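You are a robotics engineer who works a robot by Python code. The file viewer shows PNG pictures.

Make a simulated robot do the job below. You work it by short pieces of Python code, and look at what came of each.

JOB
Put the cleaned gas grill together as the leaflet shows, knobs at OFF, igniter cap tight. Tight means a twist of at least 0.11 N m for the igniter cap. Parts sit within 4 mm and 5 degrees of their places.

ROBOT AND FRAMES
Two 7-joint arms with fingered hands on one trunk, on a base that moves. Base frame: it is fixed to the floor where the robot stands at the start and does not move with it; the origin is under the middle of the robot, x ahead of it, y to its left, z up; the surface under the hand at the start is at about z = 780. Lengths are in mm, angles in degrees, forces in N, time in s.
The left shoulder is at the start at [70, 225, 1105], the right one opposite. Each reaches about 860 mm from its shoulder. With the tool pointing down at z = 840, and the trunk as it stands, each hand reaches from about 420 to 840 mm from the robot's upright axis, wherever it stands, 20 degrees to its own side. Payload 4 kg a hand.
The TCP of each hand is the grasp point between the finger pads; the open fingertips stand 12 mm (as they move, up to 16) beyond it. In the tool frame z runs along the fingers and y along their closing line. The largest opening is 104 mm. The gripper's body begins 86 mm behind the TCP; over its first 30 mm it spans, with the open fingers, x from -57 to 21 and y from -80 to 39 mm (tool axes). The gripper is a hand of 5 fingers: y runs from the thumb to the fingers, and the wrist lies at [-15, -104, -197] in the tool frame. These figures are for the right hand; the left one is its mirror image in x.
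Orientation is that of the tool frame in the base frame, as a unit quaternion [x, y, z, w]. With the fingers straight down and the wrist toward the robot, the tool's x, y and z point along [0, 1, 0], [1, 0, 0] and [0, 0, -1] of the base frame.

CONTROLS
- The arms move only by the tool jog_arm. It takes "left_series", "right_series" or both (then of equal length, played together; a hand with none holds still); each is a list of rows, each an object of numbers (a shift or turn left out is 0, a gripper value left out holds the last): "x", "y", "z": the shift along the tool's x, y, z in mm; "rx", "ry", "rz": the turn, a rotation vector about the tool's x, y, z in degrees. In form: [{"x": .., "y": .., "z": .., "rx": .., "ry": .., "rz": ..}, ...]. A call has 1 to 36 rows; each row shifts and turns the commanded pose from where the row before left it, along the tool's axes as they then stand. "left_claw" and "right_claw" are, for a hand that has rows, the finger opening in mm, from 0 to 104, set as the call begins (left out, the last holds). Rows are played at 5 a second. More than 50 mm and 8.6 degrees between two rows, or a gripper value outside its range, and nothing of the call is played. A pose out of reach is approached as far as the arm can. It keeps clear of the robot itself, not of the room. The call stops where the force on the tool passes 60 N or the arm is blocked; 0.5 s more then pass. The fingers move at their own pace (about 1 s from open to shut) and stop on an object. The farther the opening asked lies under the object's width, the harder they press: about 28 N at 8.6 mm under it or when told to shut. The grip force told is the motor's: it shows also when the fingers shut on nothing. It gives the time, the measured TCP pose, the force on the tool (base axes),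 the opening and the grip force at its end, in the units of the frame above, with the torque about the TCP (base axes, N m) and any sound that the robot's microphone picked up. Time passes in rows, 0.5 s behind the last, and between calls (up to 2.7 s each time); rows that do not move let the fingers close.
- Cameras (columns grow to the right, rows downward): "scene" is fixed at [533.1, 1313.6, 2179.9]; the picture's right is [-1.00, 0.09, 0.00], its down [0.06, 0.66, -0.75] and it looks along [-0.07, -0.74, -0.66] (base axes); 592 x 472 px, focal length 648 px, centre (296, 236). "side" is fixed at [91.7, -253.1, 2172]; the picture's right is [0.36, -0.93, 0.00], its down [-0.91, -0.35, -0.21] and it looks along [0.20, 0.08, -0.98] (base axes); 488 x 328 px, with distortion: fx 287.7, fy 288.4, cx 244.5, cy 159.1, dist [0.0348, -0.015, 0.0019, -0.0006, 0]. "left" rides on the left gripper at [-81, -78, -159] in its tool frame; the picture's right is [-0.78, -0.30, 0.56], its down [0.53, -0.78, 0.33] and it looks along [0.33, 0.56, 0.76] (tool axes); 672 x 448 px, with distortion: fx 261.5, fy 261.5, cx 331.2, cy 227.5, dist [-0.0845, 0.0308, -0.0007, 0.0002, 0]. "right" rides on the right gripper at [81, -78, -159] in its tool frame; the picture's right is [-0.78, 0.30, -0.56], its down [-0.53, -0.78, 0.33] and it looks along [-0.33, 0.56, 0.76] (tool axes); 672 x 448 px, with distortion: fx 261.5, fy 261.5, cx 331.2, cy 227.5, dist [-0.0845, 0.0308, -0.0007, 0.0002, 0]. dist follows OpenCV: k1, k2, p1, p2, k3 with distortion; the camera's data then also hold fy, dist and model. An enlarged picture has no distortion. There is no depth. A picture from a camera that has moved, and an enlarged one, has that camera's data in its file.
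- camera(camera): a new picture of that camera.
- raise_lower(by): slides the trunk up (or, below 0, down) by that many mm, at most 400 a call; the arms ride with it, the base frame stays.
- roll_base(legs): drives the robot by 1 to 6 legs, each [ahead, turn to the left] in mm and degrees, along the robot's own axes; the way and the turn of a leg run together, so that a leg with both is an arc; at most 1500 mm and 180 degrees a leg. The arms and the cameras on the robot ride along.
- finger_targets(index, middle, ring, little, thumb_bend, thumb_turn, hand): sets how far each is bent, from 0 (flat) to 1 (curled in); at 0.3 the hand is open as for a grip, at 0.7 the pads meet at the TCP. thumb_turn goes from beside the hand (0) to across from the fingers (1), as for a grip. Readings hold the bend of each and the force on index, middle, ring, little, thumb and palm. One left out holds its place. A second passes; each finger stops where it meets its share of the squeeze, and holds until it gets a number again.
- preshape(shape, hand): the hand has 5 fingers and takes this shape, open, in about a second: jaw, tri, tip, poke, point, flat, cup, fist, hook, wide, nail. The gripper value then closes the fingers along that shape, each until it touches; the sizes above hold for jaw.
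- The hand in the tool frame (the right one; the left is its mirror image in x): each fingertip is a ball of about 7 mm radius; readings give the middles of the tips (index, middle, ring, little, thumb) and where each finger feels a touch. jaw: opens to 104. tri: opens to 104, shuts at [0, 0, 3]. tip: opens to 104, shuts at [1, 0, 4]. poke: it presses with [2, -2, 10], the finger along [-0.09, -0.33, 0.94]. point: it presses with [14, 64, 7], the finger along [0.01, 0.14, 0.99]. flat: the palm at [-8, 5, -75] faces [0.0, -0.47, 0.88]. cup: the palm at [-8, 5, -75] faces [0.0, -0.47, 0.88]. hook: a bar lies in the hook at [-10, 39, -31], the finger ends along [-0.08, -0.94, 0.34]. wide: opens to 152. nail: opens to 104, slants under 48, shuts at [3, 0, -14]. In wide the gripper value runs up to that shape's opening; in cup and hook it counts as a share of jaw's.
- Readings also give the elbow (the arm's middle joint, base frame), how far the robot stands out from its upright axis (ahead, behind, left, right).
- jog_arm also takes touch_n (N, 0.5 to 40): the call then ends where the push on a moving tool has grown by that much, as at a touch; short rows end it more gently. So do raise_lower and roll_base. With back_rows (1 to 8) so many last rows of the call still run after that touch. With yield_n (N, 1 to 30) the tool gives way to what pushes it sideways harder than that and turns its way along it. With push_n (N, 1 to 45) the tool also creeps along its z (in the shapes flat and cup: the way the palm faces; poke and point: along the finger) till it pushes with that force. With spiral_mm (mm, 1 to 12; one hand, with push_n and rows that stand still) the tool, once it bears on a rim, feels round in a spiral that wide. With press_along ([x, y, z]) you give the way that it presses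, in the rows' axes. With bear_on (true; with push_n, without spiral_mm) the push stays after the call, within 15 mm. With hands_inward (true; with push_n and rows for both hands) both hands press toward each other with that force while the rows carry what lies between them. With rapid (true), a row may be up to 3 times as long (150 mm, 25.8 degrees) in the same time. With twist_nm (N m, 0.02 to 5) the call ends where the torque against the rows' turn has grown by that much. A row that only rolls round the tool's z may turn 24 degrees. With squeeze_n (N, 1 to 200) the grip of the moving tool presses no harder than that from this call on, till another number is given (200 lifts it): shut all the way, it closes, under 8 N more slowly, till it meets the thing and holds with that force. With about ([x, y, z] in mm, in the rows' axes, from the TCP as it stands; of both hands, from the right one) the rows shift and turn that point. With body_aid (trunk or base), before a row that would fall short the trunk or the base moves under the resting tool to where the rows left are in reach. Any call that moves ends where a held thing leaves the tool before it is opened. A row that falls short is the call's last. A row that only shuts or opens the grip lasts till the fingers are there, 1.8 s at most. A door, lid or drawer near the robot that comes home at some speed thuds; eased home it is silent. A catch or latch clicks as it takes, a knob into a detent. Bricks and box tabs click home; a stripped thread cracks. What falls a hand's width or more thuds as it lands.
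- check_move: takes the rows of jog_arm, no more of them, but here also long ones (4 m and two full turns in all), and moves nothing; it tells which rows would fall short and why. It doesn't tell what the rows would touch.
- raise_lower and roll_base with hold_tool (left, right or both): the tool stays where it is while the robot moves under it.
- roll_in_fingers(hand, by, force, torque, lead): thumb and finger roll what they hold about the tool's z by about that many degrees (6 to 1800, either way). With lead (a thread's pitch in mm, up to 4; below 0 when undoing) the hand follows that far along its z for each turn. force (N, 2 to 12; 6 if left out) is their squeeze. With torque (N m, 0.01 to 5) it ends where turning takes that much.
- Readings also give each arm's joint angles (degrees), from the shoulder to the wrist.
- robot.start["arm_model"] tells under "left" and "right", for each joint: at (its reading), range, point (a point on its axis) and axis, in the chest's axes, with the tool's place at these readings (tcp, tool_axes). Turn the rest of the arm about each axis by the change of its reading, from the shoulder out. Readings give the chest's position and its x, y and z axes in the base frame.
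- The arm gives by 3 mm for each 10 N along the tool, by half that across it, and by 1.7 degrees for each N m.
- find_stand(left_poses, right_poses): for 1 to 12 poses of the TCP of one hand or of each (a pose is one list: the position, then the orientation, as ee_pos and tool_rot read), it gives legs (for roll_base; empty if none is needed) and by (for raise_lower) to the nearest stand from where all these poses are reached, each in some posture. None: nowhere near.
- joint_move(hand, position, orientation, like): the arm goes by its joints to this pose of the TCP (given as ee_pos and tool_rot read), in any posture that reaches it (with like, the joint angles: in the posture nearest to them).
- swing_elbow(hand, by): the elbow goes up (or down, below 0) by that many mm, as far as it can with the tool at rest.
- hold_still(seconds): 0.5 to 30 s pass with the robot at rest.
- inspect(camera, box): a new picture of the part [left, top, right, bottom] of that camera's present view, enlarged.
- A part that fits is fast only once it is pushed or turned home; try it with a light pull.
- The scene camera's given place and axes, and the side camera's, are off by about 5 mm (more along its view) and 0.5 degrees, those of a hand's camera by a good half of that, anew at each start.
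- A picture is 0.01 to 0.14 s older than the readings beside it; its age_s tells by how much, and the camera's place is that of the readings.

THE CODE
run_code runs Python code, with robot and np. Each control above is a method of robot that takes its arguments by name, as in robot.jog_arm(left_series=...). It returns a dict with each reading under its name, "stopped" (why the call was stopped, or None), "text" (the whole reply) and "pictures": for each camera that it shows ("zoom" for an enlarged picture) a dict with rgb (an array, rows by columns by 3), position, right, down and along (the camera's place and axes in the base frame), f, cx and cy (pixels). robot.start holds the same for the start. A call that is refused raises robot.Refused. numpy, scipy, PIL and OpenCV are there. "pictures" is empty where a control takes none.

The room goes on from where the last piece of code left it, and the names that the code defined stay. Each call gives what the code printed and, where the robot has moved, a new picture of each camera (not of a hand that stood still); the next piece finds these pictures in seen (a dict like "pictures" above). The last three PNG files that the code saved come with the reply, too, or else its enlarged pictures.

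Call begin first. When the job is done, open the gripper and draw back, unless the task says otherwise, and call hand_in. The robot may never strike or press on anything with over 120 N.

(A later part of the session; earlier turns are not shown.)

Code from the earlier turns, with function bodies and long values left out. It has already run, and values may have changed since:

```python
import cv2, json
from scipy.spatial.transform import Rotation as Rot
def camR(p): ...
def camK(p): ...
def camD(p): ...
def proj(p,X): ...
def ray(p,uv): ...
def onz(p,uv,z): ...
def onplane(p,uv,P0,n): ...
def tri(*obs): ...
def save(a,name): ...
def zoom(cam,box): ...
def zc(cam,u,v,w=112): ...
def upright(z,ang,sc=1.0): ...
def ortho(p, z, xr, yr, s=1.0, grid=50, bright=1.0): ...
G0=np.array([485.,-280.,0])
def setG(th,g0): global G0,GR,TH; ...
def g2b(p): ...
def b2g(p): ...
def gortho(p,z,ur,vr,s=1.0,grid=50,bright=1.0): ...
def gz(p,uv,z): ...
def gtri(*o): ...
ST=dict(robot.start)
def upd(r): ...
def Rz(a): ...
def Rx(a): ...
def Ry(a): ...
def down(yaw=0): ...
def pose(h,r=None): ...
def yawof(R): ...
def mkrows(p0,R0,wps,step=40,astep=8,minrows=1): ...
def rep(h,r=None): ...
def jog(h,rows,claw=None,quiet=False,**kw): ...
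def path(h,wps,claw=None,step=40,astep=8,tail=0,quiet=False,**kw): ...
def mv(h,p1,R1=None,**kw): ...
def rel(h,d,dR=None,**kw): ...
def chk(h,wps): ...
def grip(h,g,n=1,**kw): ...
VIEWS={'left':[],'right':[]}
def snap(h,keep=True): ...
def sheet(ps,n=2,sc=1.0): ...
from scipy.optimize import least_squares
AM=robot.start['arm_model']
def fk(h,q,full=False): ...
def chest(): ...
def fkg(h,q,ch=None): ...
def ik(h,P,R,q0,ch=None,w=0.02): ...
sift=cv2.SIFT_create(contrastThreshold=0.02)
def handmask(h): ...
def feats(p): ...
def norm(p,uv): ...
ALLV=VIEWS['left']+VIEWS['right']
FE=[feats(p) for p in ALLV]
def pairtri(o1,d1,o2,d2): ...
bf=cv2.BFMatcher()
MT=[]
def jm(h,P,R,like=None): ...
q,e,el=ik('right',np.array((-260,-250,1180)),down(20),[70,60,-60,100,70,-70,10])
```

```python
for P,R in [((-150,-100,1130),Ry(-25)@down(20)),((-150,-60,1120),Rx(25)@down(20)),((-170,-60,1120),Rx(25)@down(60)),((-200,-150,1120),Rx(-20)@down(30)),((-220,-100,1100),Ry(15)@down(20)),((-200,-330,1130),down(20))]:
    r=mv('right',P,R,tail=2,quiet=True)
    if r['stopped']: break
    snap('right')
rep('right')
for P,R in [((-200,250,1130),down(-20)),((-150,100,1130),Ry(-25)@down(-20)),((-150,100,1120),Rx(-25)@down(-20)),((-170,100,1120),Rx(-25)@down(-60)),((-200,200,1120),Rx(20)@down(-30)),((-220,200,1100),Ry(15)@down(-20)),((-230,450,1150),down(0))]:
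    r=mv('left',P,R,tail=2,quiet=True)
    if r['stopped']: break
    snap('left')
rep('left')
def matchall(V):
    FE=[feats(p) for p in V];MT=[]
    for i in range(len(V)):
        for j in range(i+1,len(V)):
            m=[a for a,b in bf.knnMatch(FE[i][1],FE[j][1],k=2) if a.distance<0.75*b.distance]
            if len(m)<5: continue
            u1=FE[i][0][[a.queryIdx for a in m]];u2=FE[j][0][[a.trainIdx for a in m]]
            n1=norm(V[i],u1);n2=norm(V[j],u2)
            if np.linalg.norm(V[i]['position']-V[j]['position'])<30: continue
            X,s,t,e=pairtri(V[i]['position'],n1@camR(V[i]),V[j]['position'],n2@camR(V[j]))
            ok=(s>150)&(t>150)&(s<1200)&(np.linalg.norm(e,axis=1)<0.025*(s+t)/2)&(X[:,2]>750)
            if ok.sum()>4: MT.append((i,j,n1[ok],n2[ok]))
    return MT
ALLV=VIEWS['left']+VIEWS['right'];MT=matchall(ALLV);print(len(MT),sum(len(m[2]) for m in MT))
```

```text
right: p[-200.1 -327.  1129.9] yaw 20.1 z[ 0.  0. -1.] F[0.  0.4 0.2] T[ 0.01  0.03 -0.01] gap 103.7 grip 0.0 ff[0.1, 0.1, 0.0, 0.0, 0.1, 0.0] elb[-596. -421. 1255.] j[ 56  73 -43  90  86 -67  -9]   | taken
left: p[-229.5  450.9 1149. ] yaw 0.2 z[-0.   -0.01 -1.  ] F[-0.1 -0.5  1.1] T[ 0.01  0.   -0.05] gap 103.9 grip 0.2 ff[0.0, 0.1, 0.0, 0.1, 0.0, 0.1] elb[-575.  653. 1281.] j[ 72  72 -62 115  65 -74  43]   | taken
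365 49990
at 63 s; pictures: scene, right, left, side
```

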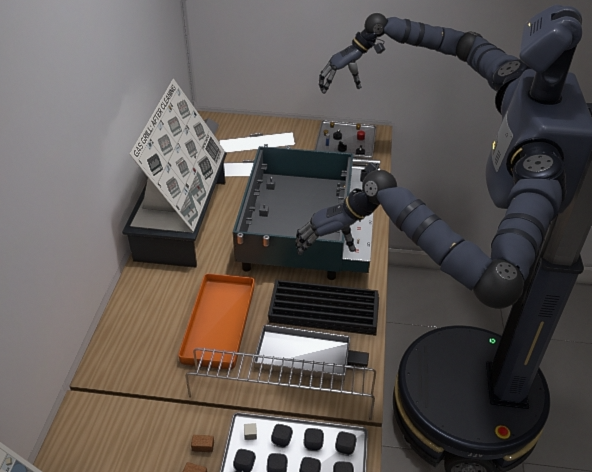

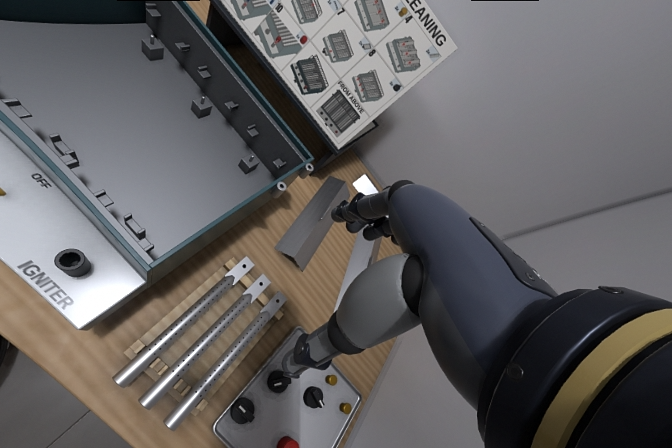

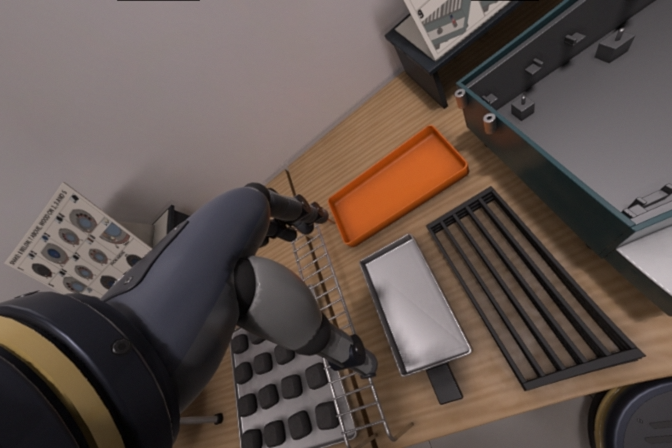

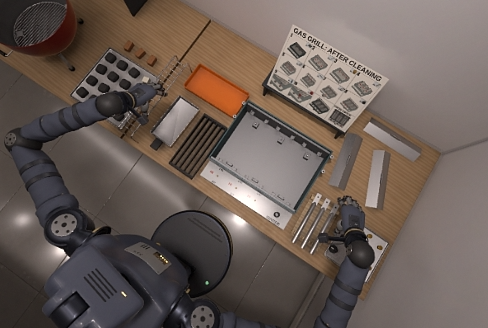

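```python
from scipy.sparse import lil_matrix
rng=np.random.default_rng(0)
I=[];J=[];N1=[];N2=[]
for i,j,a,b in MT:
    k=rng.permutation(len(a))[:60];I+=[i]*len(k);J+=[j]*len(k);N1.append(a[k]);N2.append(b[k])
I=np.array(I);J=np.array(J);N1=np.vstack(N1);N2=np.vstack(N2);nv=len(ALLV)
HI=np.array([0 if p['hand']=='left' else 1 for p in ALLV])
C0=np.array([p['position'] for p in ALLV]);R0=np.array([Rot.from_matrix(camR(p).T).as_matrix() for p in ALLV])
def cams(x):
    m=x[:12].reshape(2,6)[HI]+x[12:].reshape(nv,6)
    return C0+np.einsum('nij,nj->ni',R0,m[:,:3]),R0@Rot.from_rotvec(np.radians(m[:,3:])).as_matrix()
def epi(x):
    C,R=cams(x);d1=np.einsum('nij,nj->ni',R[I],N1);d2=np.einsum('nij,nj->ni',R[J],N2)
    b=C[J]-C[I];b/=np.linalg.norm(b,axis=1,keepdims=True)
    n1=np.cross(b,d1);n2=np.cross(b,d2)
    return 261*(n1*d2).sum(1)/np.sqrt((n1**2).sum(1)+(n2**2).sum(1))
sg=np.r_[np.tile([3,3,3,.35,.35,.35],2),np.tile([.7,.7,.7,.08,.08,.08],nv)]
def res(x):
    e=epi(x)/0.35;e=np.sign(e)*np.sqrt(np.log1p(e*e));return np.r_[e,x/sg]
x0=np.zeros(12+6*nv);print('before',np.median(abs(epi(x0))))
s=least_squares(res,x0,x_scale=sg,max_nfev=40);XB=s.x
print('after',np.median(abs(epi(XB))));print(XB[:12].reshape(2,6));print(XB[12:].reshape(nv,6).std(0))
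cov=np.linalg.inv(s.jac.T@s.jac);print(np.sqrt(np.diag(cov))[:12])
```

```text
before 0.45789989895221145
after 0.10031423032967783
[[-0.63 -2.38  1.02  0.02  0.1   0.14]
 [ 2.91 -1.67  1.87 -0.01 -0.09  0.2 ]]
[0.56 0.54 0.68 0.04 0.05 0.06]
[0.48 0.43 0.53 0.04 0.04 0.04 0.48 0.44 0.54 0.04 0.04 0.04]
at 63 s; pictures: none, as the robot has not moved
```

```python
MOUNT={'left':XB[:6].copy(),'right':XB[6:12].copy()}
def fix(p,h,extra=None):
    q=dict(p);m=MOUNT[h]+(0 if extra is None else extra);R=Rot.from_matrix(camR(p).T).as_matrix()
    q['position']=np.array(p['position'])+R@m[:3];R=R@Rot.from_rotvec(np.radians(m[3:])).as_matrix()
    q['right'],q['down'],q['along']=R[:,0],R[:,1],R[:,2];q['hand']=h;return q
BAV=[fix(p,p['hand'],XB[12:].reshape(nv,6)[i]) for i,p in enumerate(ALLV)]
for h,c in(('right',(340,110)),('left',(520,100))):
    p=snap(h,False);z=zc(h,*c,112)
    # render zoom into the plain picture
    uu,vv=np.meshgrid(np.arange(c[0]-40,c[0]+40,0.25)+0.125,np.arange(c[1]-25,c[1]+25,0.25)+0.125)
    d=norm(p,np.c_[uu.ravel(),vv.ravel()])@camR(p);w=proj(z,p['position']+300*d)-0.5
    A=cv2.remap(cv2.GaussianBlur(z['rgb'],(0,0),2.5),w[:,0].reshape(uu.shape).astype('f4'),w[:,1].reshape(uu.shape).astype('f4'),cv2.INTER_LINEAR)
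    B=cv2.remap(p['rgb'],(uu-0.5).astype('f4'),(vv-0.5).astype('f4'),cv2.INTER_CUBIC)
    M=np.eye(2,3,dtype='f4');cc,M=cv2.findTransformECC(A.mean(2).astype('f4'),B.mean(2).astype('f4'),M,cv2.MOTION_TRANSLATION)
    print(h,cc,M[:,2]/4,z['position']-p['position'])
```

```text
right 0.9914616689765112 [-0.01  0.12] [0. 0. 0.]
left 0.9798162222963775 [0.2  0.06] [0. 0. 0.]
at 63 s; pictures: 102_zoom.png, 104_zoom.png
```

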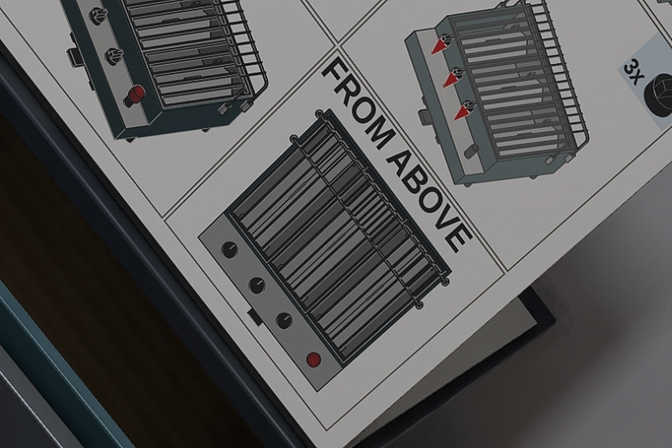

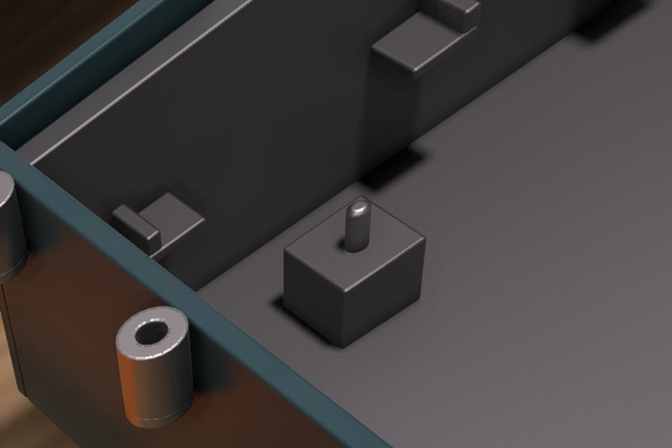

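```python
CO={'right':np.array([81,-78,-159.]),'left':np.array([-81,-78,-159.])}
def pic(h): return fix(snap(h,False),h)
def look(h,P,mm=80,p=None,minw=84):
    p=p or pic(h);X=g2b(P);uv=proj(p,X)[0];d=np.linalg.norm(X-p['position'])
    n=norm(p,[uv])[0];w=max(minw,mm/d*261/n[2]**1.3)
    return fix(zc(h,uv[0],uv[1],min(w,672)),h)
def mosaic(h,w=168,skip=True):
    hh=w*2//3;m=handmask(h);out=[]
    for t in np.linspace(0,448-hh,int(np.ceil(448/hh*1.08))):
        for l in np.linspace(0,672-w,int(np.ceil(672/w*1.08))):
            t=int(t);l=int(l)
            if skip and m[t:t+hh,l:l+w].mean()<60: continue
            out.append(fix(zoom(h,[l,t,l+w,t+hh]),h))
    return out
def planeimg(ps,O,ax,ay,W,H,s):
    # picture of a plane: O = top-left corner (grill frame), ax = right, ay = down, W,H mm
    if isinstance(ps,dict): ps=[ps]
    a,b=np.meshgrid((np.arange(int(W*s))+.5)/s,(np.arange(int(H*s))+.5)/s)
    P=g2b(np.array(O,float)+a.reshape(-1,1)*np.array(ax,float)+b.reshape(-1,1)*np.array(ay,float))
    out=np.zeros(a.shape+(3,),np.uint8);best=np.zeros(a.shape)
    for p in ps:
        C=(P-np.array(p['position']))@camR(p).T;uv=proj(p,P);h_,w_=p['rgb'].shape[:2]
        sc=np.minimum(np.minimum(uv[:,0],w_-uv[:,0]),np.minimum(uv[:,1],h_-uv[:,1]))
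        sc[(C[:,2]<=0)|(np.hypot(C[:,0],C[:,1])>2*C[:,2])]=-1;sc=sc.reshape(a.shape)
        k=sc>best
        if not k.any(): continue
        uv=np.clip(uv-0.5,-5,5000).astype('f4')
        im=cv2.remap(p['rgb'],uv[:,0].reshape(a.shape),uv[:,1].reshape(a.shape),cv2.INTER_CUBIC)
        out[k]=im[k];best[k]=sc[k]
    return out
def gam(im,b): return (255*(im/255.)**(1/b)).astype(np.uint8)
def top(ps,z,ur,vr,s=2,grid=20,bright=1.3):
    im=np.ascontiguousarray(gam(planeimg(ps,(ur[1],vr[1],z),(0,-1,0),(-1,0,0),vr[1]-vr[0],ur[1]-ur[0],s),bright))
    if grid:
        ov=im.copy()
        us=np.arange(np.ceil(ur[0]/grid)*grid,ur[1],grid);vs=np.arange(np.ceil(vr[0]/grid)*grid,vr[1],grid)
        for x in us: r=int((ur[1]-x)*s);cv2.line(ov,(0,r),(im.shape[1],r),(0,255,0),1)
        for y in vs: c=int((vr[1]-y)*s);cv2.line(ov,(c,0),(c,im.shape[0]),(0,255,0),1)
        im=cv2.addWeighted(ov,0.25,im,0.75,0)
        for x in us: cv2.putText(im,str(int(x)),(0,int((ur[1]-x)*s)-2),0,0.36,(255,255,0),1)
        for y in vs: cv2.putText(im,str(int(y)),(int((vr[1]-y)*s)+2,10),0,0.36,(255,255,0),1)
    return im
def campose(h,C,R): return np.array(C,float)-R@CO[h]
R=down(45);r=mv('right',campose('right',(-130,-140,1230),R),R,tail=3);MA=mosaic('right');PA=pic('right')
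r=mv('right',campose('right',(-130,60,1230),R),R,tail=3);MB=mosaic('right');PB=pic('right')
save(top(MA,870,(-360,130),(-260,260),2.2,20),'a.png');save(top(MB,870,(-360,130),(-260,260),2.2,20),'b.png')
```

```text
right: p[ -17.4 -143.2 1071. ] yaw 44.8 z[-0.   -0.01 -1.  ] F[-0.2  0.1  0.7] T[-0.03 -0.02 -0.01] gap 103.7 grip 0.1 ff[0.0, 0.0, 0.1, 0.1, 0.0, 0.1] elb[-391. -227. 1241.] j[ 75  24 -49  35  79 -70 -44]   | right joints allow a turn about the tool's z of: [120.0, -10.0]
right: p[ -18.2   56.3 1071.7] yaw 45.3 z[-0.  0. -1.] F[-0.5 -0.   0.6] T[ 0.03 -0.01 -0.01] gap 103.7 grip 0.1 ff[0.0, 0.0, 0.0, 0.0, 0.0, 0.0] elb[-368. -140. 1238.] j[ 76   9 -56  40  71 -64 -23]   | right joints allow a turn about the tool's z of: [90.0, -10.0]
at 68 s; pictures: scene, right, side, a.png, b.png
```

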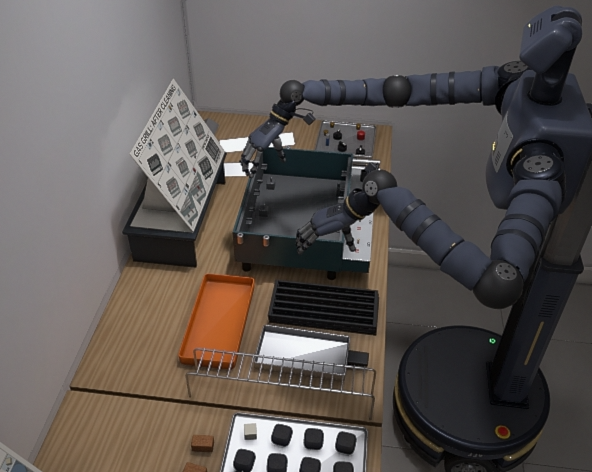

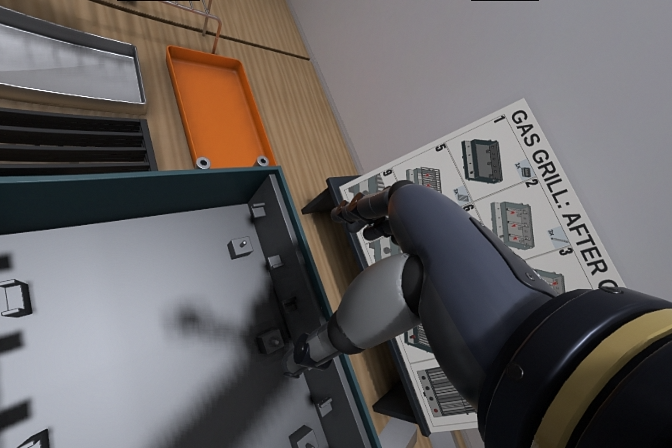

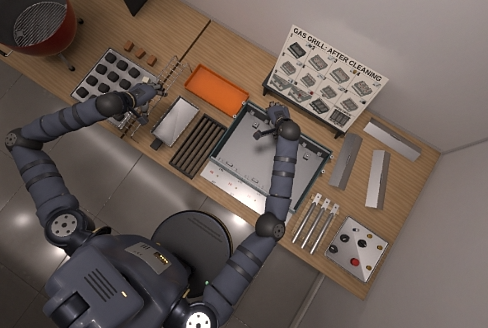

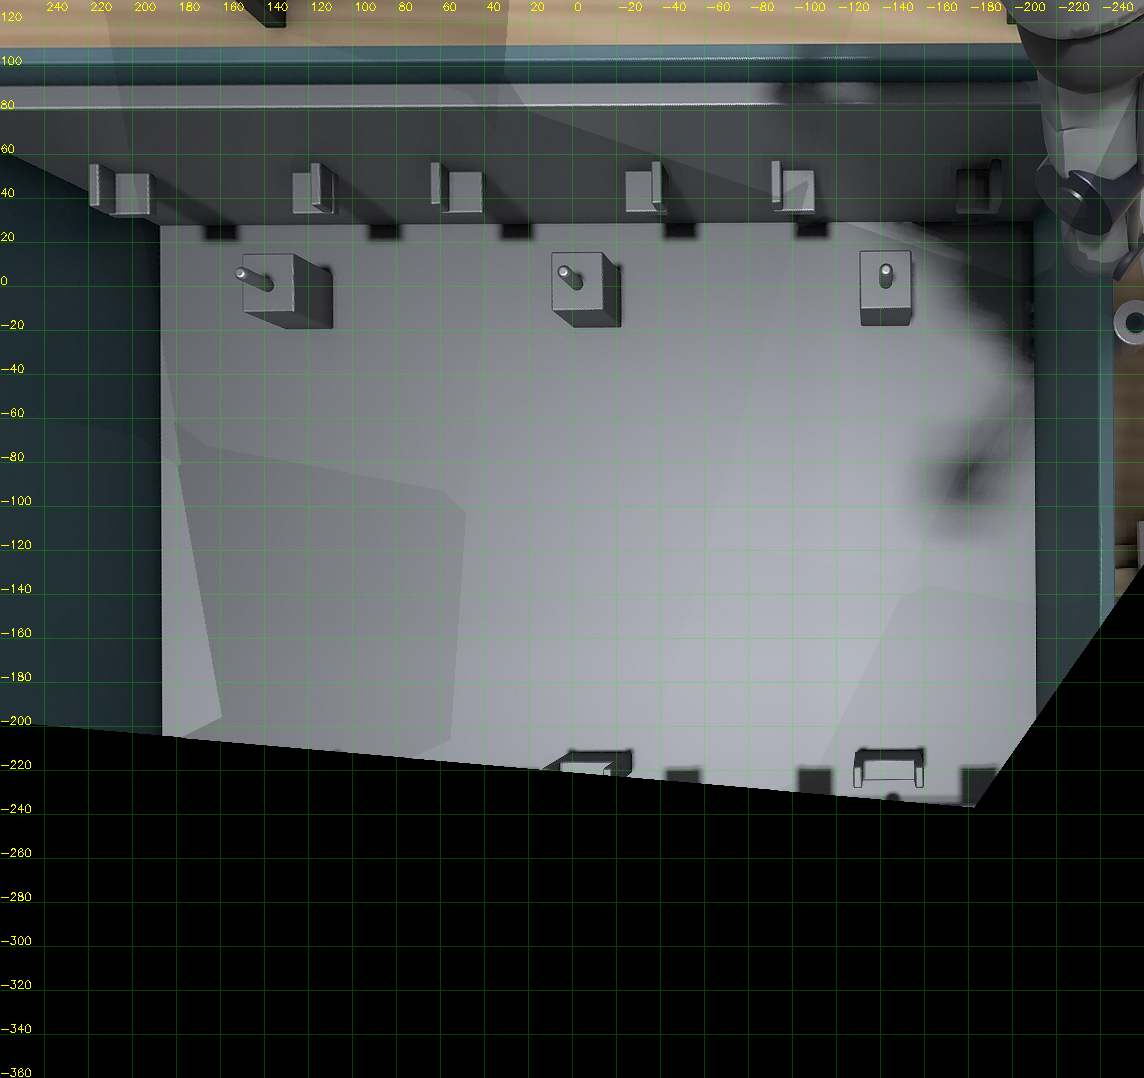

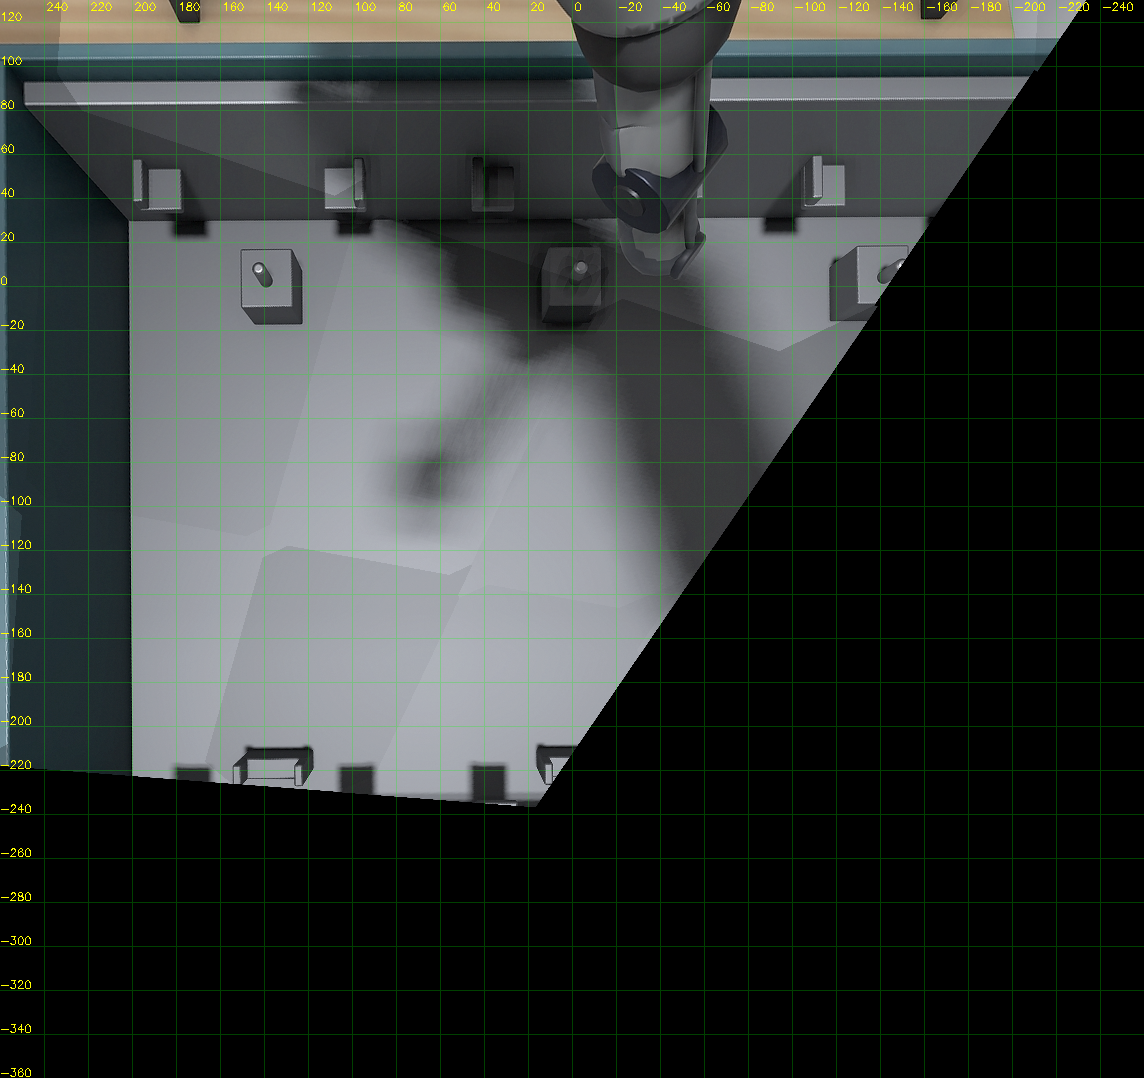

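```python
R=down(85);r=mv('right',campose('right',(-150,-30,1210),R),R,tail=3);MC=mosaic('right');PC=pic('right')
r=mv('right',campose('right',(-150,-230,1210),R),R,tail=3);MD=mosaic('right');PD=pic('right')
save(top(MC,870,(-400,-140),(-260,260),2.4,20),'a.png');save(top(MD,870,(-400,-140),(-260,260),2.4,20),'b.png')
save(look('right',(-225,-140,865),110)['rgb'],'c.png')
print(b2g(PC['position']),b2g(PD['position']))
```

```text
right: p[ -61.7   42.  1050.7] yaw 84.8 z[ 0. -0. -1.] F[-0.1 -0.5  0. ] T[-0.    0.01  0.  ] gap 103.7 grip 0.2 ff[0.1, 0.1, 0.1, 0.0, 0.0, 0.0] elb[-363. -112. 1250.] j[ 78   4 -50  21  84 -81 -75]   | right joints allow a turn about the tool's z of: [160.0, 0.0]
right: p[ -65.1  -91.4 1050.8] yaw 85.0 z[-0. -0. -1.] F[-0.8 -0.1 -0.5] T[ 0.02 -0.01  0.05] gap 103.7 grip 0.0 ff[0.0, 0.0, 0.1, 0.1, 0.0, 0.1] elb[-364. -154. 1276.] j[ 82  10 -38   7  76 -89 -92]   | right hand out of reach, approached as far as the arm can: row 5 (row 5: the arm is stretched; short by 34.0 mm and 0.0 degrees) ; right joints allow a turn about the tool's z of: [0.0, 0.0]
[-147.21  -24.54 1210.96] [-149.45 -159.24 1210.16]
at 71 s; pictures: scene, right, side, a.png, b.png, c.png
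```

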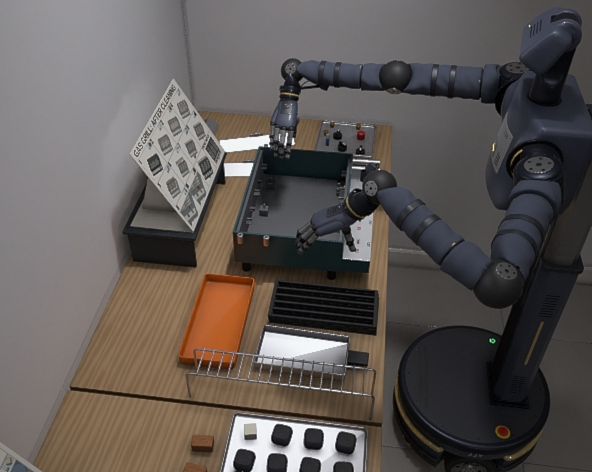

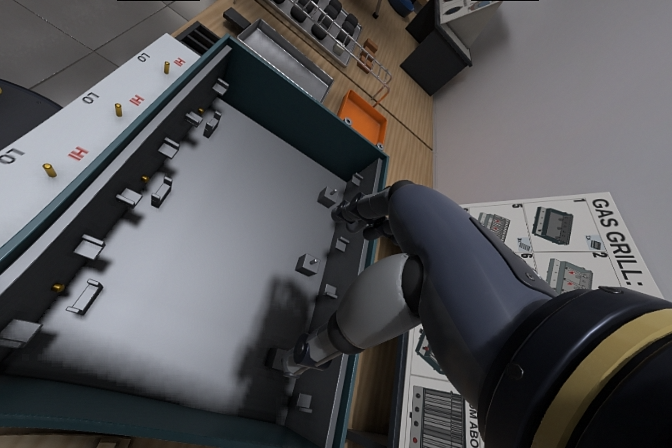

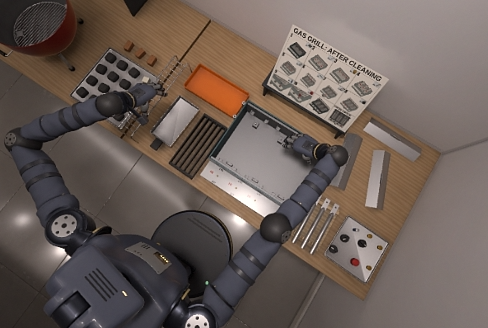

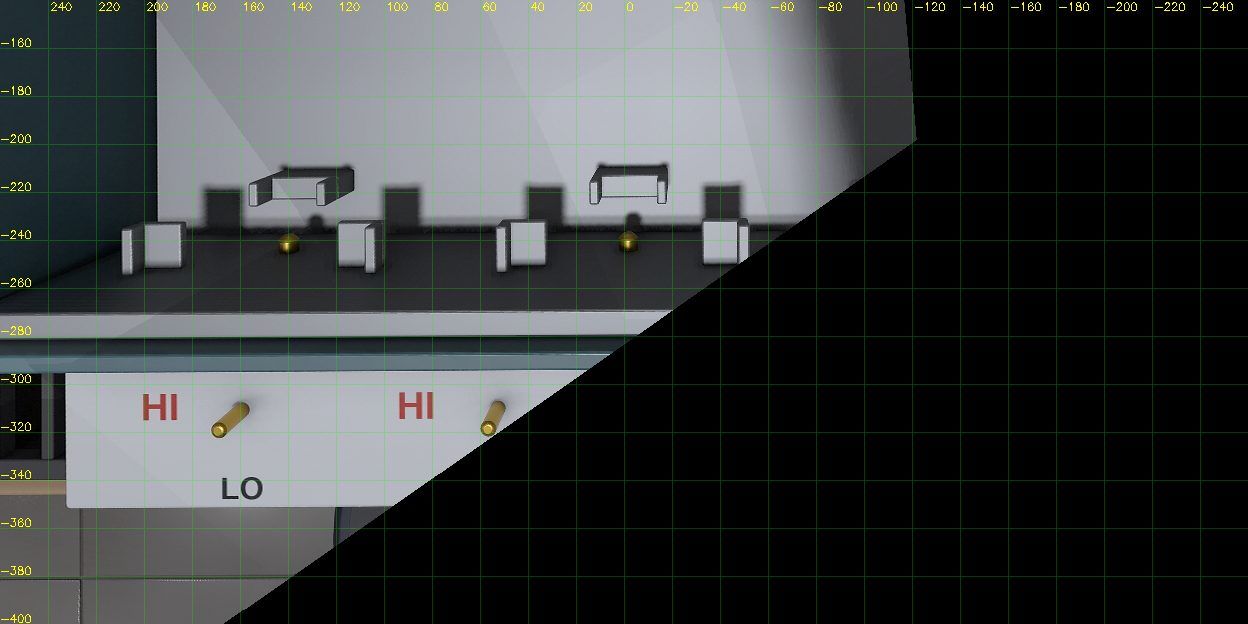

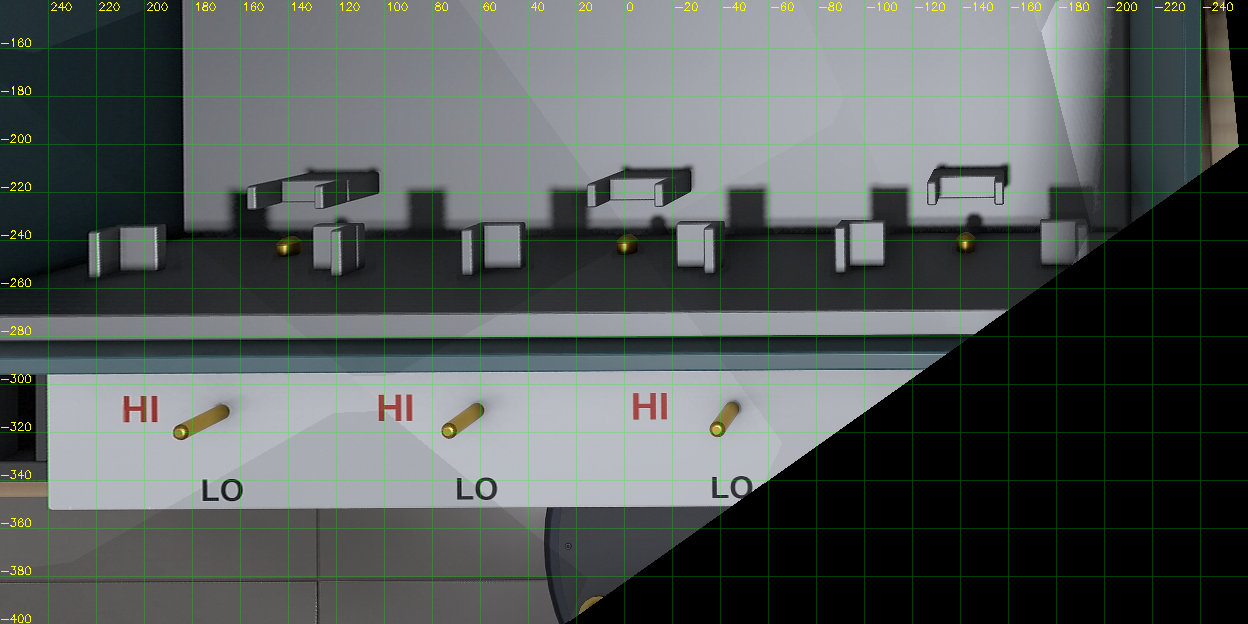

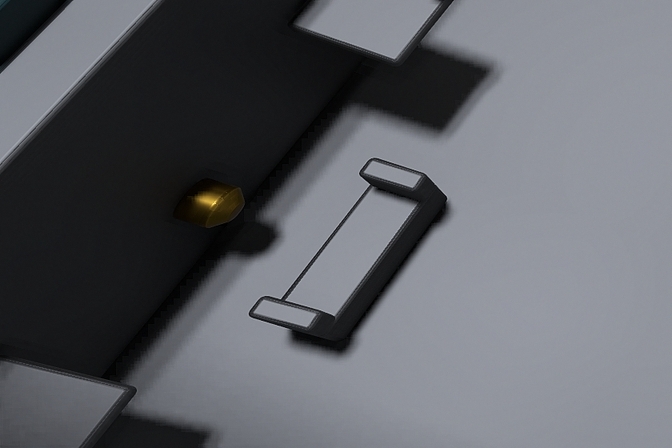

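```python
def otri(z,ur,vr,s,*obs):
    A=np.zeros((3,3));b=np.zeros(3);rs=[]
    for p,(c,r) in obs:
        p=p[0] if isinstance(p,list) else p
        o=b2g(p['position']);d=np.array([ur[1]-r/s,vr[1]-c/s,z])-o;d/=np.linalg.norm(d)
        M=np.eye(3)-np.outer(d,d);A+=M;b+=M@o;rs.append((o,M))
    X=np.linalg.solve(A,b);return X.round(1),[round(float(np.linalg.norm(M@(X-o))),1) for o,M in rs]
F=lambda a,b:otri(870,(-400,-140),(-260,260),2.4,(MC,a),(MD,b))
for n,a,b in [('nozzle M',(628,242),(627,244)),('nozzle L',(289,244),(288,247)),('ear ML',(595,193),(591,196)),('ear MR',(662,193),(659,196)),('cradle floor ML rear',(601,175),(611,178)),('cradle floor ML front',(601,196),(611,199)),('bracket ML lip top',(501,248),(467,251)),('bracket MR lip',(743,240),(709,243)),('bracket ML plate R rear corner',(546,220),(524,223)),('bracket ML plate R front corner',(546,264),(524,267)),('bracket MR plate L rear',(703,219),(677,222)),('stem L top',(219,430),(180,432)),('stem M top',(488,429),(449,431)),('stem L base',(242,409),(223,410)),('stem M base',(498,407),(477,409)),('panel corner',(66,507),(48,509)),('floor corner',(157,228),(184,231))]:
    print(n,F(a,b))
F=lambda a,b:otri(870,(-360,130),(-260,260),2.2,(MA,a),(MB,b))
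for n,a,b in [('pin L base',(268,285),(266,281)),('pin L tip',(241,273),(258,268)),('pin M tip',(564,271),(580,267)),('block L corner',(243,254),(241,250)),('block L corner2',(293,310),(291,306)),('floor L rear',(161,225),(129,220)),('bracket LL lip',(94,185),(138,180)),('bracket LL plate corner',(149,213),(180,208)),('bracket LR plate corner',(293,213),(324,208)),('bracket RL lip',(776,181),(817,176))]:
    print(n,F(a,b))
```

```text
nozzle M (array([-241. ,   -1.7,  870.9]), [0.4, 0.4])
nozzle L (array([-242.2,  139.4,  870.5]), [0.6, 0.6])
ear ML (array([-220.2,   11.7,  873.9]), [0.6, 0.6])
ear MR (array([-220.4,  -15.9,  873. ]), [0.6, 0.6])
cradle floor ML rear (array([-215.7,   10.7,  859. ]), [0.6, 0.6])
cradle floor ML front (array([-224.7,   10.7,  858.9]), [0.6, 0.6])
bracket ML lip top (array([-235. ,   44.2,  902. ]), [0.6, 0.6])
bracket MR lip (array([-231.9,  -47.2,  902.3]), [0.6, 0.6])
bracket ML plate R rear corner (array([-227. ,   29. ,  891.4]), [0.6, 0.6])
bracket ML plate R front corner (array([-244.2,   29. ,  891.3]), [0.6, 0.6])
bracket MR plate L rear (array([-225.7,  -32.3,  895.2]), [0.6, 0.6])
stem L top (array([-301.6,  148.6,  905.8]), [0.4, 0.4])
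stem M top (array([-301. ,   48.1,  906.2]), [0.4, 0.4])
stem L base (array([-301.8,  149.3,  888.5]), [0.2, 0.2])
stem M base (array([-300.3,   47.9,  890.3]), [0.4, 0.4])
panel corner (array([-341.5,  219.9,  887. ]), [0.4, 0.4])
floor corner (array([-243.7,  214.9,  838.5]), [0.6, 0.6])
pin L base (array([  1.8, 139.3, 868.9]), [0.9, 0.9])
pin L tip (array([  1.7, 139.3, 884.2]), [1.0, 1.0])
pin M tip (array([  2.9,  -1.4, 882.9]), [0.8, 0.8])
block L corner (array([ 15.9, 150.6, 868.9]), [0.8, 0.8])
block L corner2 (array([ -9.6, 127.9, 868.8]), [0.9, 0.9])
floor L rear (array([ 40.8, 212. , 842.5]), [1.1, 1.1])
bracket LL lip (array([ 30.6, 184.1, 904.1]), [1.0, 1.0])
bracket LL plate corner (array([ 23.2, 169.8, 894.9]), [1.0, 1.0])
bracket LR plate corner (array([ 23.3, 109. , 894.6]), [1.0, 1.0])
bracket RL lip (array([ 33.7, -96.6, 901. ]), [1.0, 1.0])
at 71 s; pictures: none, as the robot has not moved
```

```python
setG(np.radians(-12.15),g2b((2.7,-1.4,0)));print(G0)
r=mv('right',(-280,-250,1230),down(40));r=mv('left',(-300,480,1220),down(0))
r=upd(robot.raise_lower(by=-100));r=upd(robot.roll_base(legs=[[90,0]]));rep('right');rep('left');print(chest()[0])
R=down(45);r=mv('right',campose('right',(-290,-300,1160),R),R,tail=3);ME=mosaic('right');PE=pic('right')
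r=mv('right',campose('right',(-290,-460,1160),R),R,tail=3);MF=mosaic('right');PF=pic('right')
save(top(ME,815,(-380,-40),(-560,-230),3,20),'a.png');save(top(MF,815,(-380,-40),(-560,-230),3,20),'b.png')
```

```text
[ 487.34 -281.95    0.  ]
right: p[-278.5 -250.6 1227.5] yaw 39.9 z[ 0.01  0.   -1.  ] F[ 0.6 -0.3  0. ] T[0.01 0.02 0.03] gap 103.7 grip 0.0 ff[0.0, 0.1, 0.1, 0.1, 0.0, 0.0] elb[-577. -403. 1224.] j[ 48  66 -12 103  91 -95 -14]   | right joints allow a turn about the tool's z of: [190.0, -140.0]
left: p[-299.7  478.1 1221.5] yaw -0.2 z[ 0.  0. -1.] F[ 0.4 -0.  -0.2] T[0.02 0.02 0.01] gap 103.9 grip 0.0 ff[0.1, 0.1, 0.1, 0.1, 0.0, 0.0] elb[-632.  673. 1306.] j[ 80  83 -56 123  78 -82  40]   | left joints allow a turn about the tool's z of: [200.0, -140.0]
right: p[-190.4 -250.7 1128.9] yaw 40.1 z[ 0. -0. -1.] F[-0.1  0.2  0.4] T[ 0.01 -0.03  0.01] gap 103.7 grip 0.1 ff[0.1, 0.1, 0.0, 0.1, 0.0, 0.0] elb[-487. -403. 1126.] j[ 48  66 -12 103  91 -94 -14]   | 
left: p[-210.3  477.9 1122.6] yaw -0.0 z[ 0.  0. -1.] F[-0.6  0.8 -0.5] T[0.02 0.   0.03] gap 103.9 grip 0.0 ff[0.0, 0.0, 0.1, 0.0, 0.0, 0.1] elb[-541.  674. 1204.] j[ 80  83 -57 123  78 -82  40]   | 
[-673.93  123.06 1204.6 ]
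right: p[-174.8 -300.9  997.7] yaw 44.8 z[ 0.  0. -1.] F[ 0.3  0.2 -0.4] T[-0.02 -0.    0.  ] gap 103.7 grip 0.1 ff[0.0, 0.0, 0.1, 0.0, 0.0, 0.0] elb[-532. -405. 1095.] j[ 24  67  -7  95  92 -80 -35]   | right joints allow a turn about the tool's z of: [190.0, -140.0]
right: p[-176.8 -460.3 1003. ] yaw 45.2 z[-0. -0. -1.] F[-0.5 -0.1 -0.5] T[-0.02  0.01  0.02] gap 103.7 grip 0.0 ff[0.0, 0.0, 0.0, 0.0, 0.0, 0.0] elb[-502. -403. 1116.] j[ 41  67 -10  60  92 -93 -64]   | right joints allow a turn about the tool's z of: [200.0, -40.0]
at 81 s; pictures: scene, right, left, side, a.png, b.png
```

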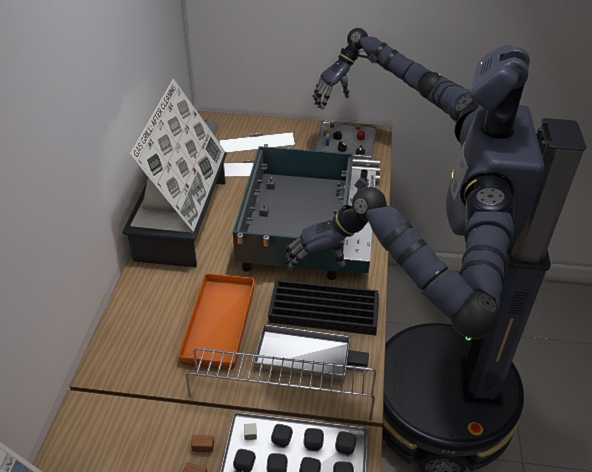

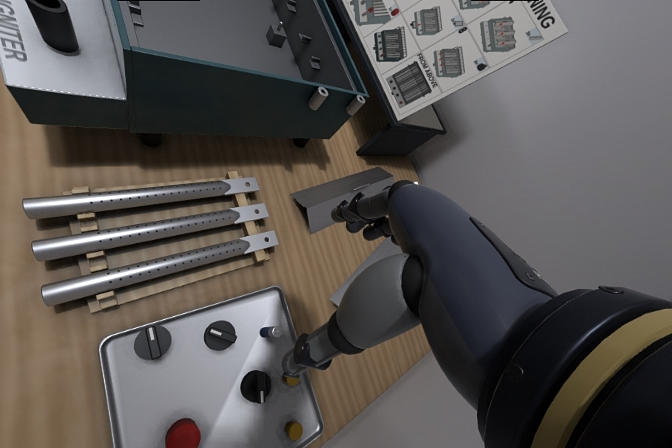

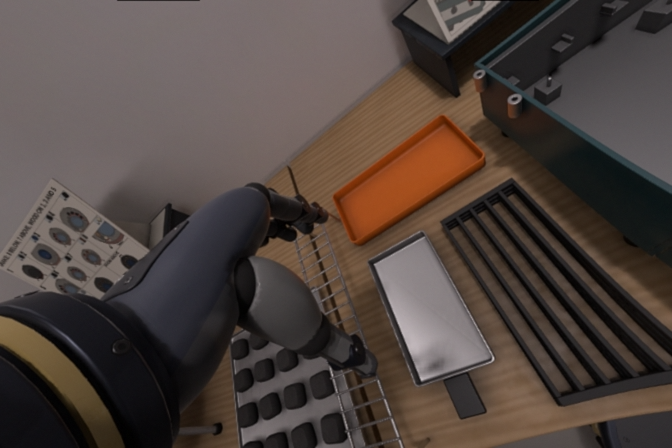

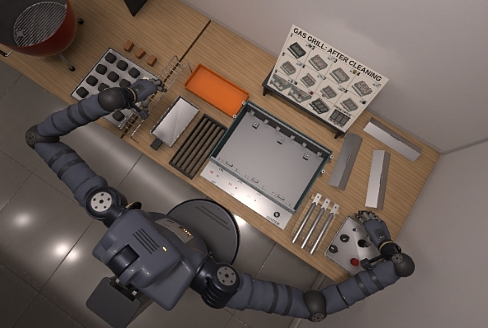

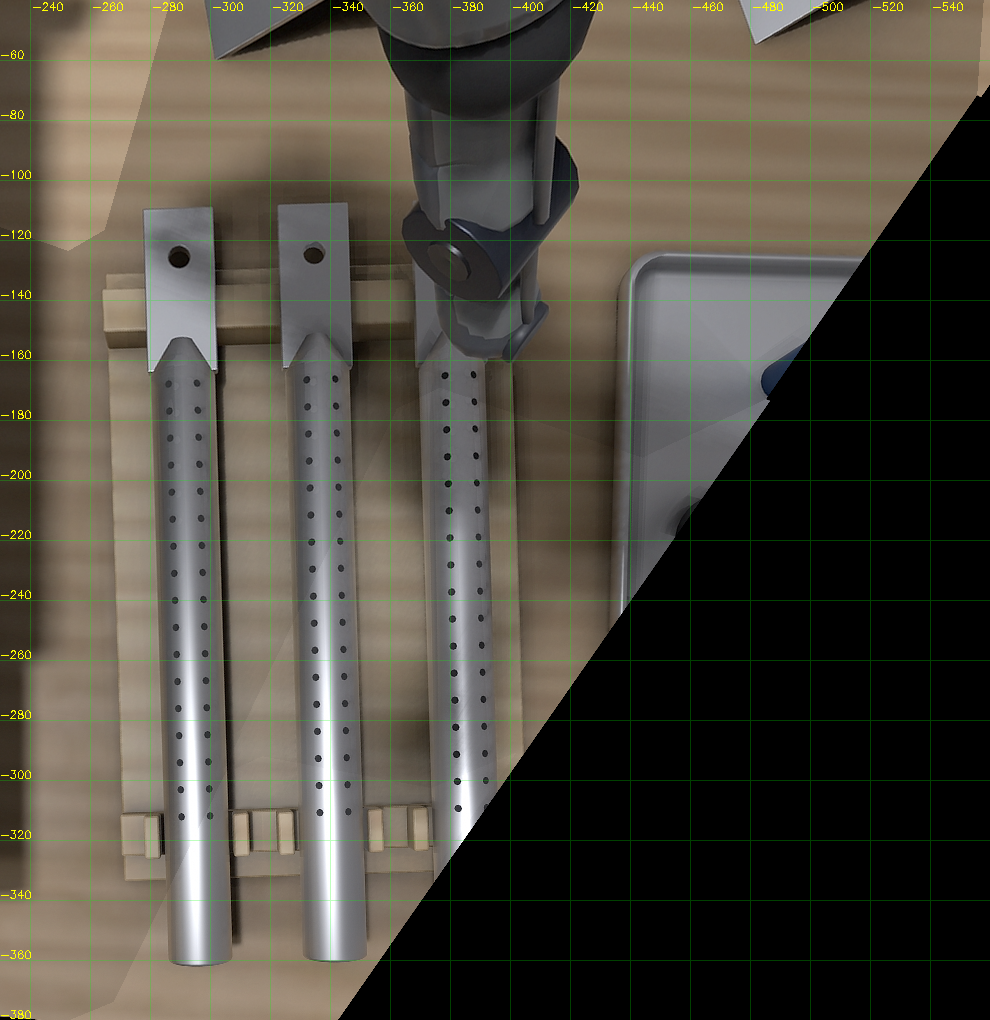

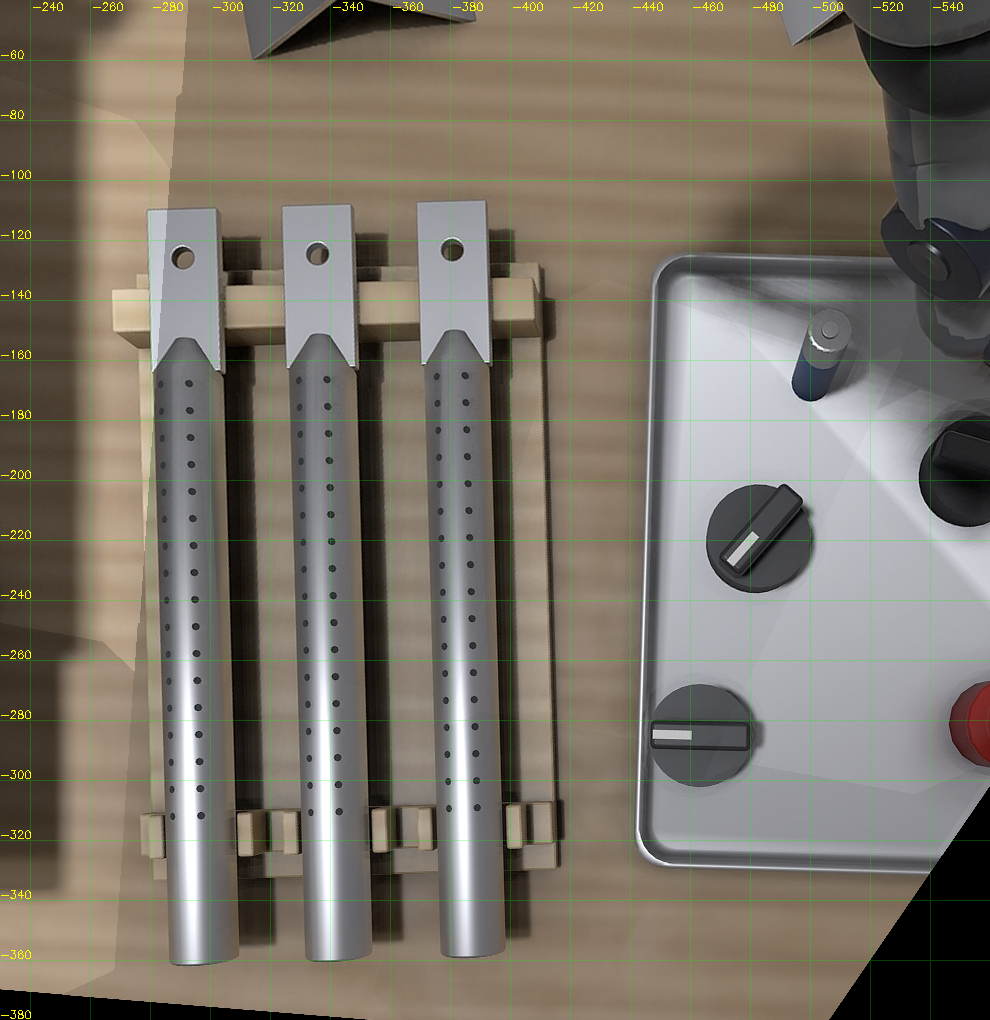

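```python
F=lambda a,b:otri(815,(-380,-40),(-560,-230),3,(ME,a),(MF,b))
for n,a,b in [('hole1',(179,257),(183,257)),('hole2',(314,254),(318,254)),('tab1 corner',(144,209),(148,209)),('tab1 cornerR',(212,207),(216,208)),('port1a',(168,383),(160,384)),('port1b',(197,383),(189,383)),('port1c',(181,817),(173,816)),('port1d',(210,816),(201,816)),('port2a',(307,380),(298,380)),('port2b',(335,379),(327,379)),('port2c',(320,812),(310,813)),('port2d',(348,812),(339,811)),('port3a',(445,375),(436,376)),('port3b',(473,374),(465,375)),('port3c',(458,808),(449,808)),('end1 top',(196,966),(186,966)),('tent corner',(216,59),(253,58)),('tent2',(756,43),(793,44))]:
    print(n,F(a,b))
print(gz(PF,proj(PF,g2b((-40-249/3,-230-452/3,815)))[0],812))
for v in(-292,-382):
    print(ik('right',np.array((-235,v,812)),down(91),ST['right_joint angles']))
for v in(140,0,-140):
    print(ik('right',np.array((-110,v,870)),down(90),ST['right_joint angles']))
```

```text
hole1 (array([-124.3, -289.6,  812.1]), [0.0, 0.0])
hole2 (array([-123.3, -335. ,  812.1]), [0.0, 0.0])
tab1 corner (array([-108.2, -277.8,  812. ]), [0.0, 0.0])
tab1 cornerR (array([-107.7, -300.7,  812.1]), [0.2, 0.2])
port1a (array([-169.8, -286.2,  820.8]), [0.1, 0.1])
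port1b (array([-169.6, -295.7,  820.8]), [0.0, 0.0])
port1c (array([-311.7, -290.5,  820.8]), [0.2, 0.2])
port1d (array([-311.5, -300. ,  821.5]), [0.0, 0.0])
port2a (array([-168.9, -331.7,  821.4]), [0.0, 0.0])
port2b (array([-168.3, -340.9,  820.7]), [0.0, 0.0])
port2c (array([-310.3, -335.9,  822.1]), [0.2, 0.2])
port2d (array([-310. , -345.1,  821.4]), [0.2, 0.2])
port3a (array([-167.4, -376.8,  821.4]), [0.1, 0.1])
port3b (array([-166.8, -386.2,  820.7]), [0.1, 0.1])
port3c (array([-308.9, -381.1,  821.4]), [0.0, 0.0])
end1 top (array([-360.4, -295.4,  822.2]), [0.0, 0.0])
tent corner (array([ -40.3, -302.4,  785.6]), [0.0, 0.0])
tent2 (array([ -35. , -497.5,  785.9]), [0.3, 0.3])
[-121.6  -380.01  812.  ]
(array([ 18.78,  56.07, -17.02,  77.51,  94.76, -89.71, -93.23]), np.float64(0.006880464014767322), array([-526.96, -371.62, 1031.72]))
(array([  26.68,   56.67,  -17.3 ,   57.77,   93.13,  -97.37, -108.48]), np.float64(0.00847970828305075), array([-505.2 , -373.62, 1046.66]))
(array([ 49.96,   8.83, -43.4 ,  70.76,  67.13, -81.24, -51.13]), np.float64(0.008466456939138443), array([-344.18, -138.97, 1004.48]))
(array([ 46.26,  24.39, -36.89,  76.4 ,  75.82, -86.47, -60.45]), np.float64(0.005609000311521533), array([-373.44, -227.15, 1004.85]))
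(array([ 45.1 ,  35.84, -30.33,  70.09,  82.93, -92.17, -75.2 ]), np.float64(0.00373479319708987), array([-399.61, -286.69, 1023.77]))
at 81 s; pictures: none, as the robot has not moved
```

```python
def swing(h,by):
    r=upd(robot.swing_elbow(hand=h,by=by));rep(h,r);return r
def tips(h):
    p,R=pose(h);T=np.array(ST[h+'_fingertips']);print('tips tool',T.tolist());print('tips world',(p+T@R.T).round(1).tolist())
BUR=[np.array([-124.3,-289.6]),np.array([-123.3,-335.0]),np.array([-121.8,-380.1])];BA_=1.7
bd=np.array([np.cos(np.radians(BA_)),np.sin(np.radians(BA_))])
g=BUR[0]-118*bd
r=mv('right',(g[0],g[1]-20,960),down(90+BA_),claw=36)
swing('right',90)
r=mv('right',(g[0],g[1],870),down(90+BA_),tail=2);tips('right')
```

```text
right: p[-241.4 -313.6  962.3] yaw 91.6 z[ 0.  0. -1.] F[-0.8 -0.7  0.3] T[ 0.04 -0.   -0.02] gap 35.9 grip 0.0 ff[0.0, 0.1, 0.0, 0.0, 0.0, 0.0] elb[-525. -404. 1092.] j[  26   66  -11   86  105 -102  -82]   | right joints allow a turn about the tool's z of: [130.0, -100.0]
right: p[-241.6 -314.9  962.6] yaw 91.6 z[ 0.  0. -1.] F[ 0.6 -0.2 -0.7] T[-0.01  0.01  0.02] gap 35.7 grip 0.0 ff[0.0, 0.0, 0.0, 0.0, 0.1, 0.0] elb[-534. -423. 1181.] j[ 64  80 -68  86 123 -85 -90]   | 
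right: p[-243.1 -292.2  870.3] yaw 91.6 z[ 0.  0. -1.] F[0.3 0.9 0. ] T[ 0.01  0.01 -0.06] gap 35.7 grip 0.0 ff[0.0, 0.0, 0.0, 0.0, 0.1, 0.0] elb[-522. -419. 1156.] j[ 54  76 -70  85 122 -74 -95]   | right joints allow a turn about the tool's z of: [60.0, -110.0]
tips tool [[5.3, 24.9, 3.5], [-11.6, 24.2, 2.2], [-26.9, 24.8, 0.5], [-41.7, 27.2, -12.4], [-0.1, -24.8, 3.2]]
tips world [[-249.1, -267.4, 866.8], [-232.2, -267.6, 868.1], [-216.9, -266.6, 869.8], [-202.2, -263.8, 882.7], [-242.3, -316.9, 867.1]]
at 86 s; pictures: scene, right, side
```

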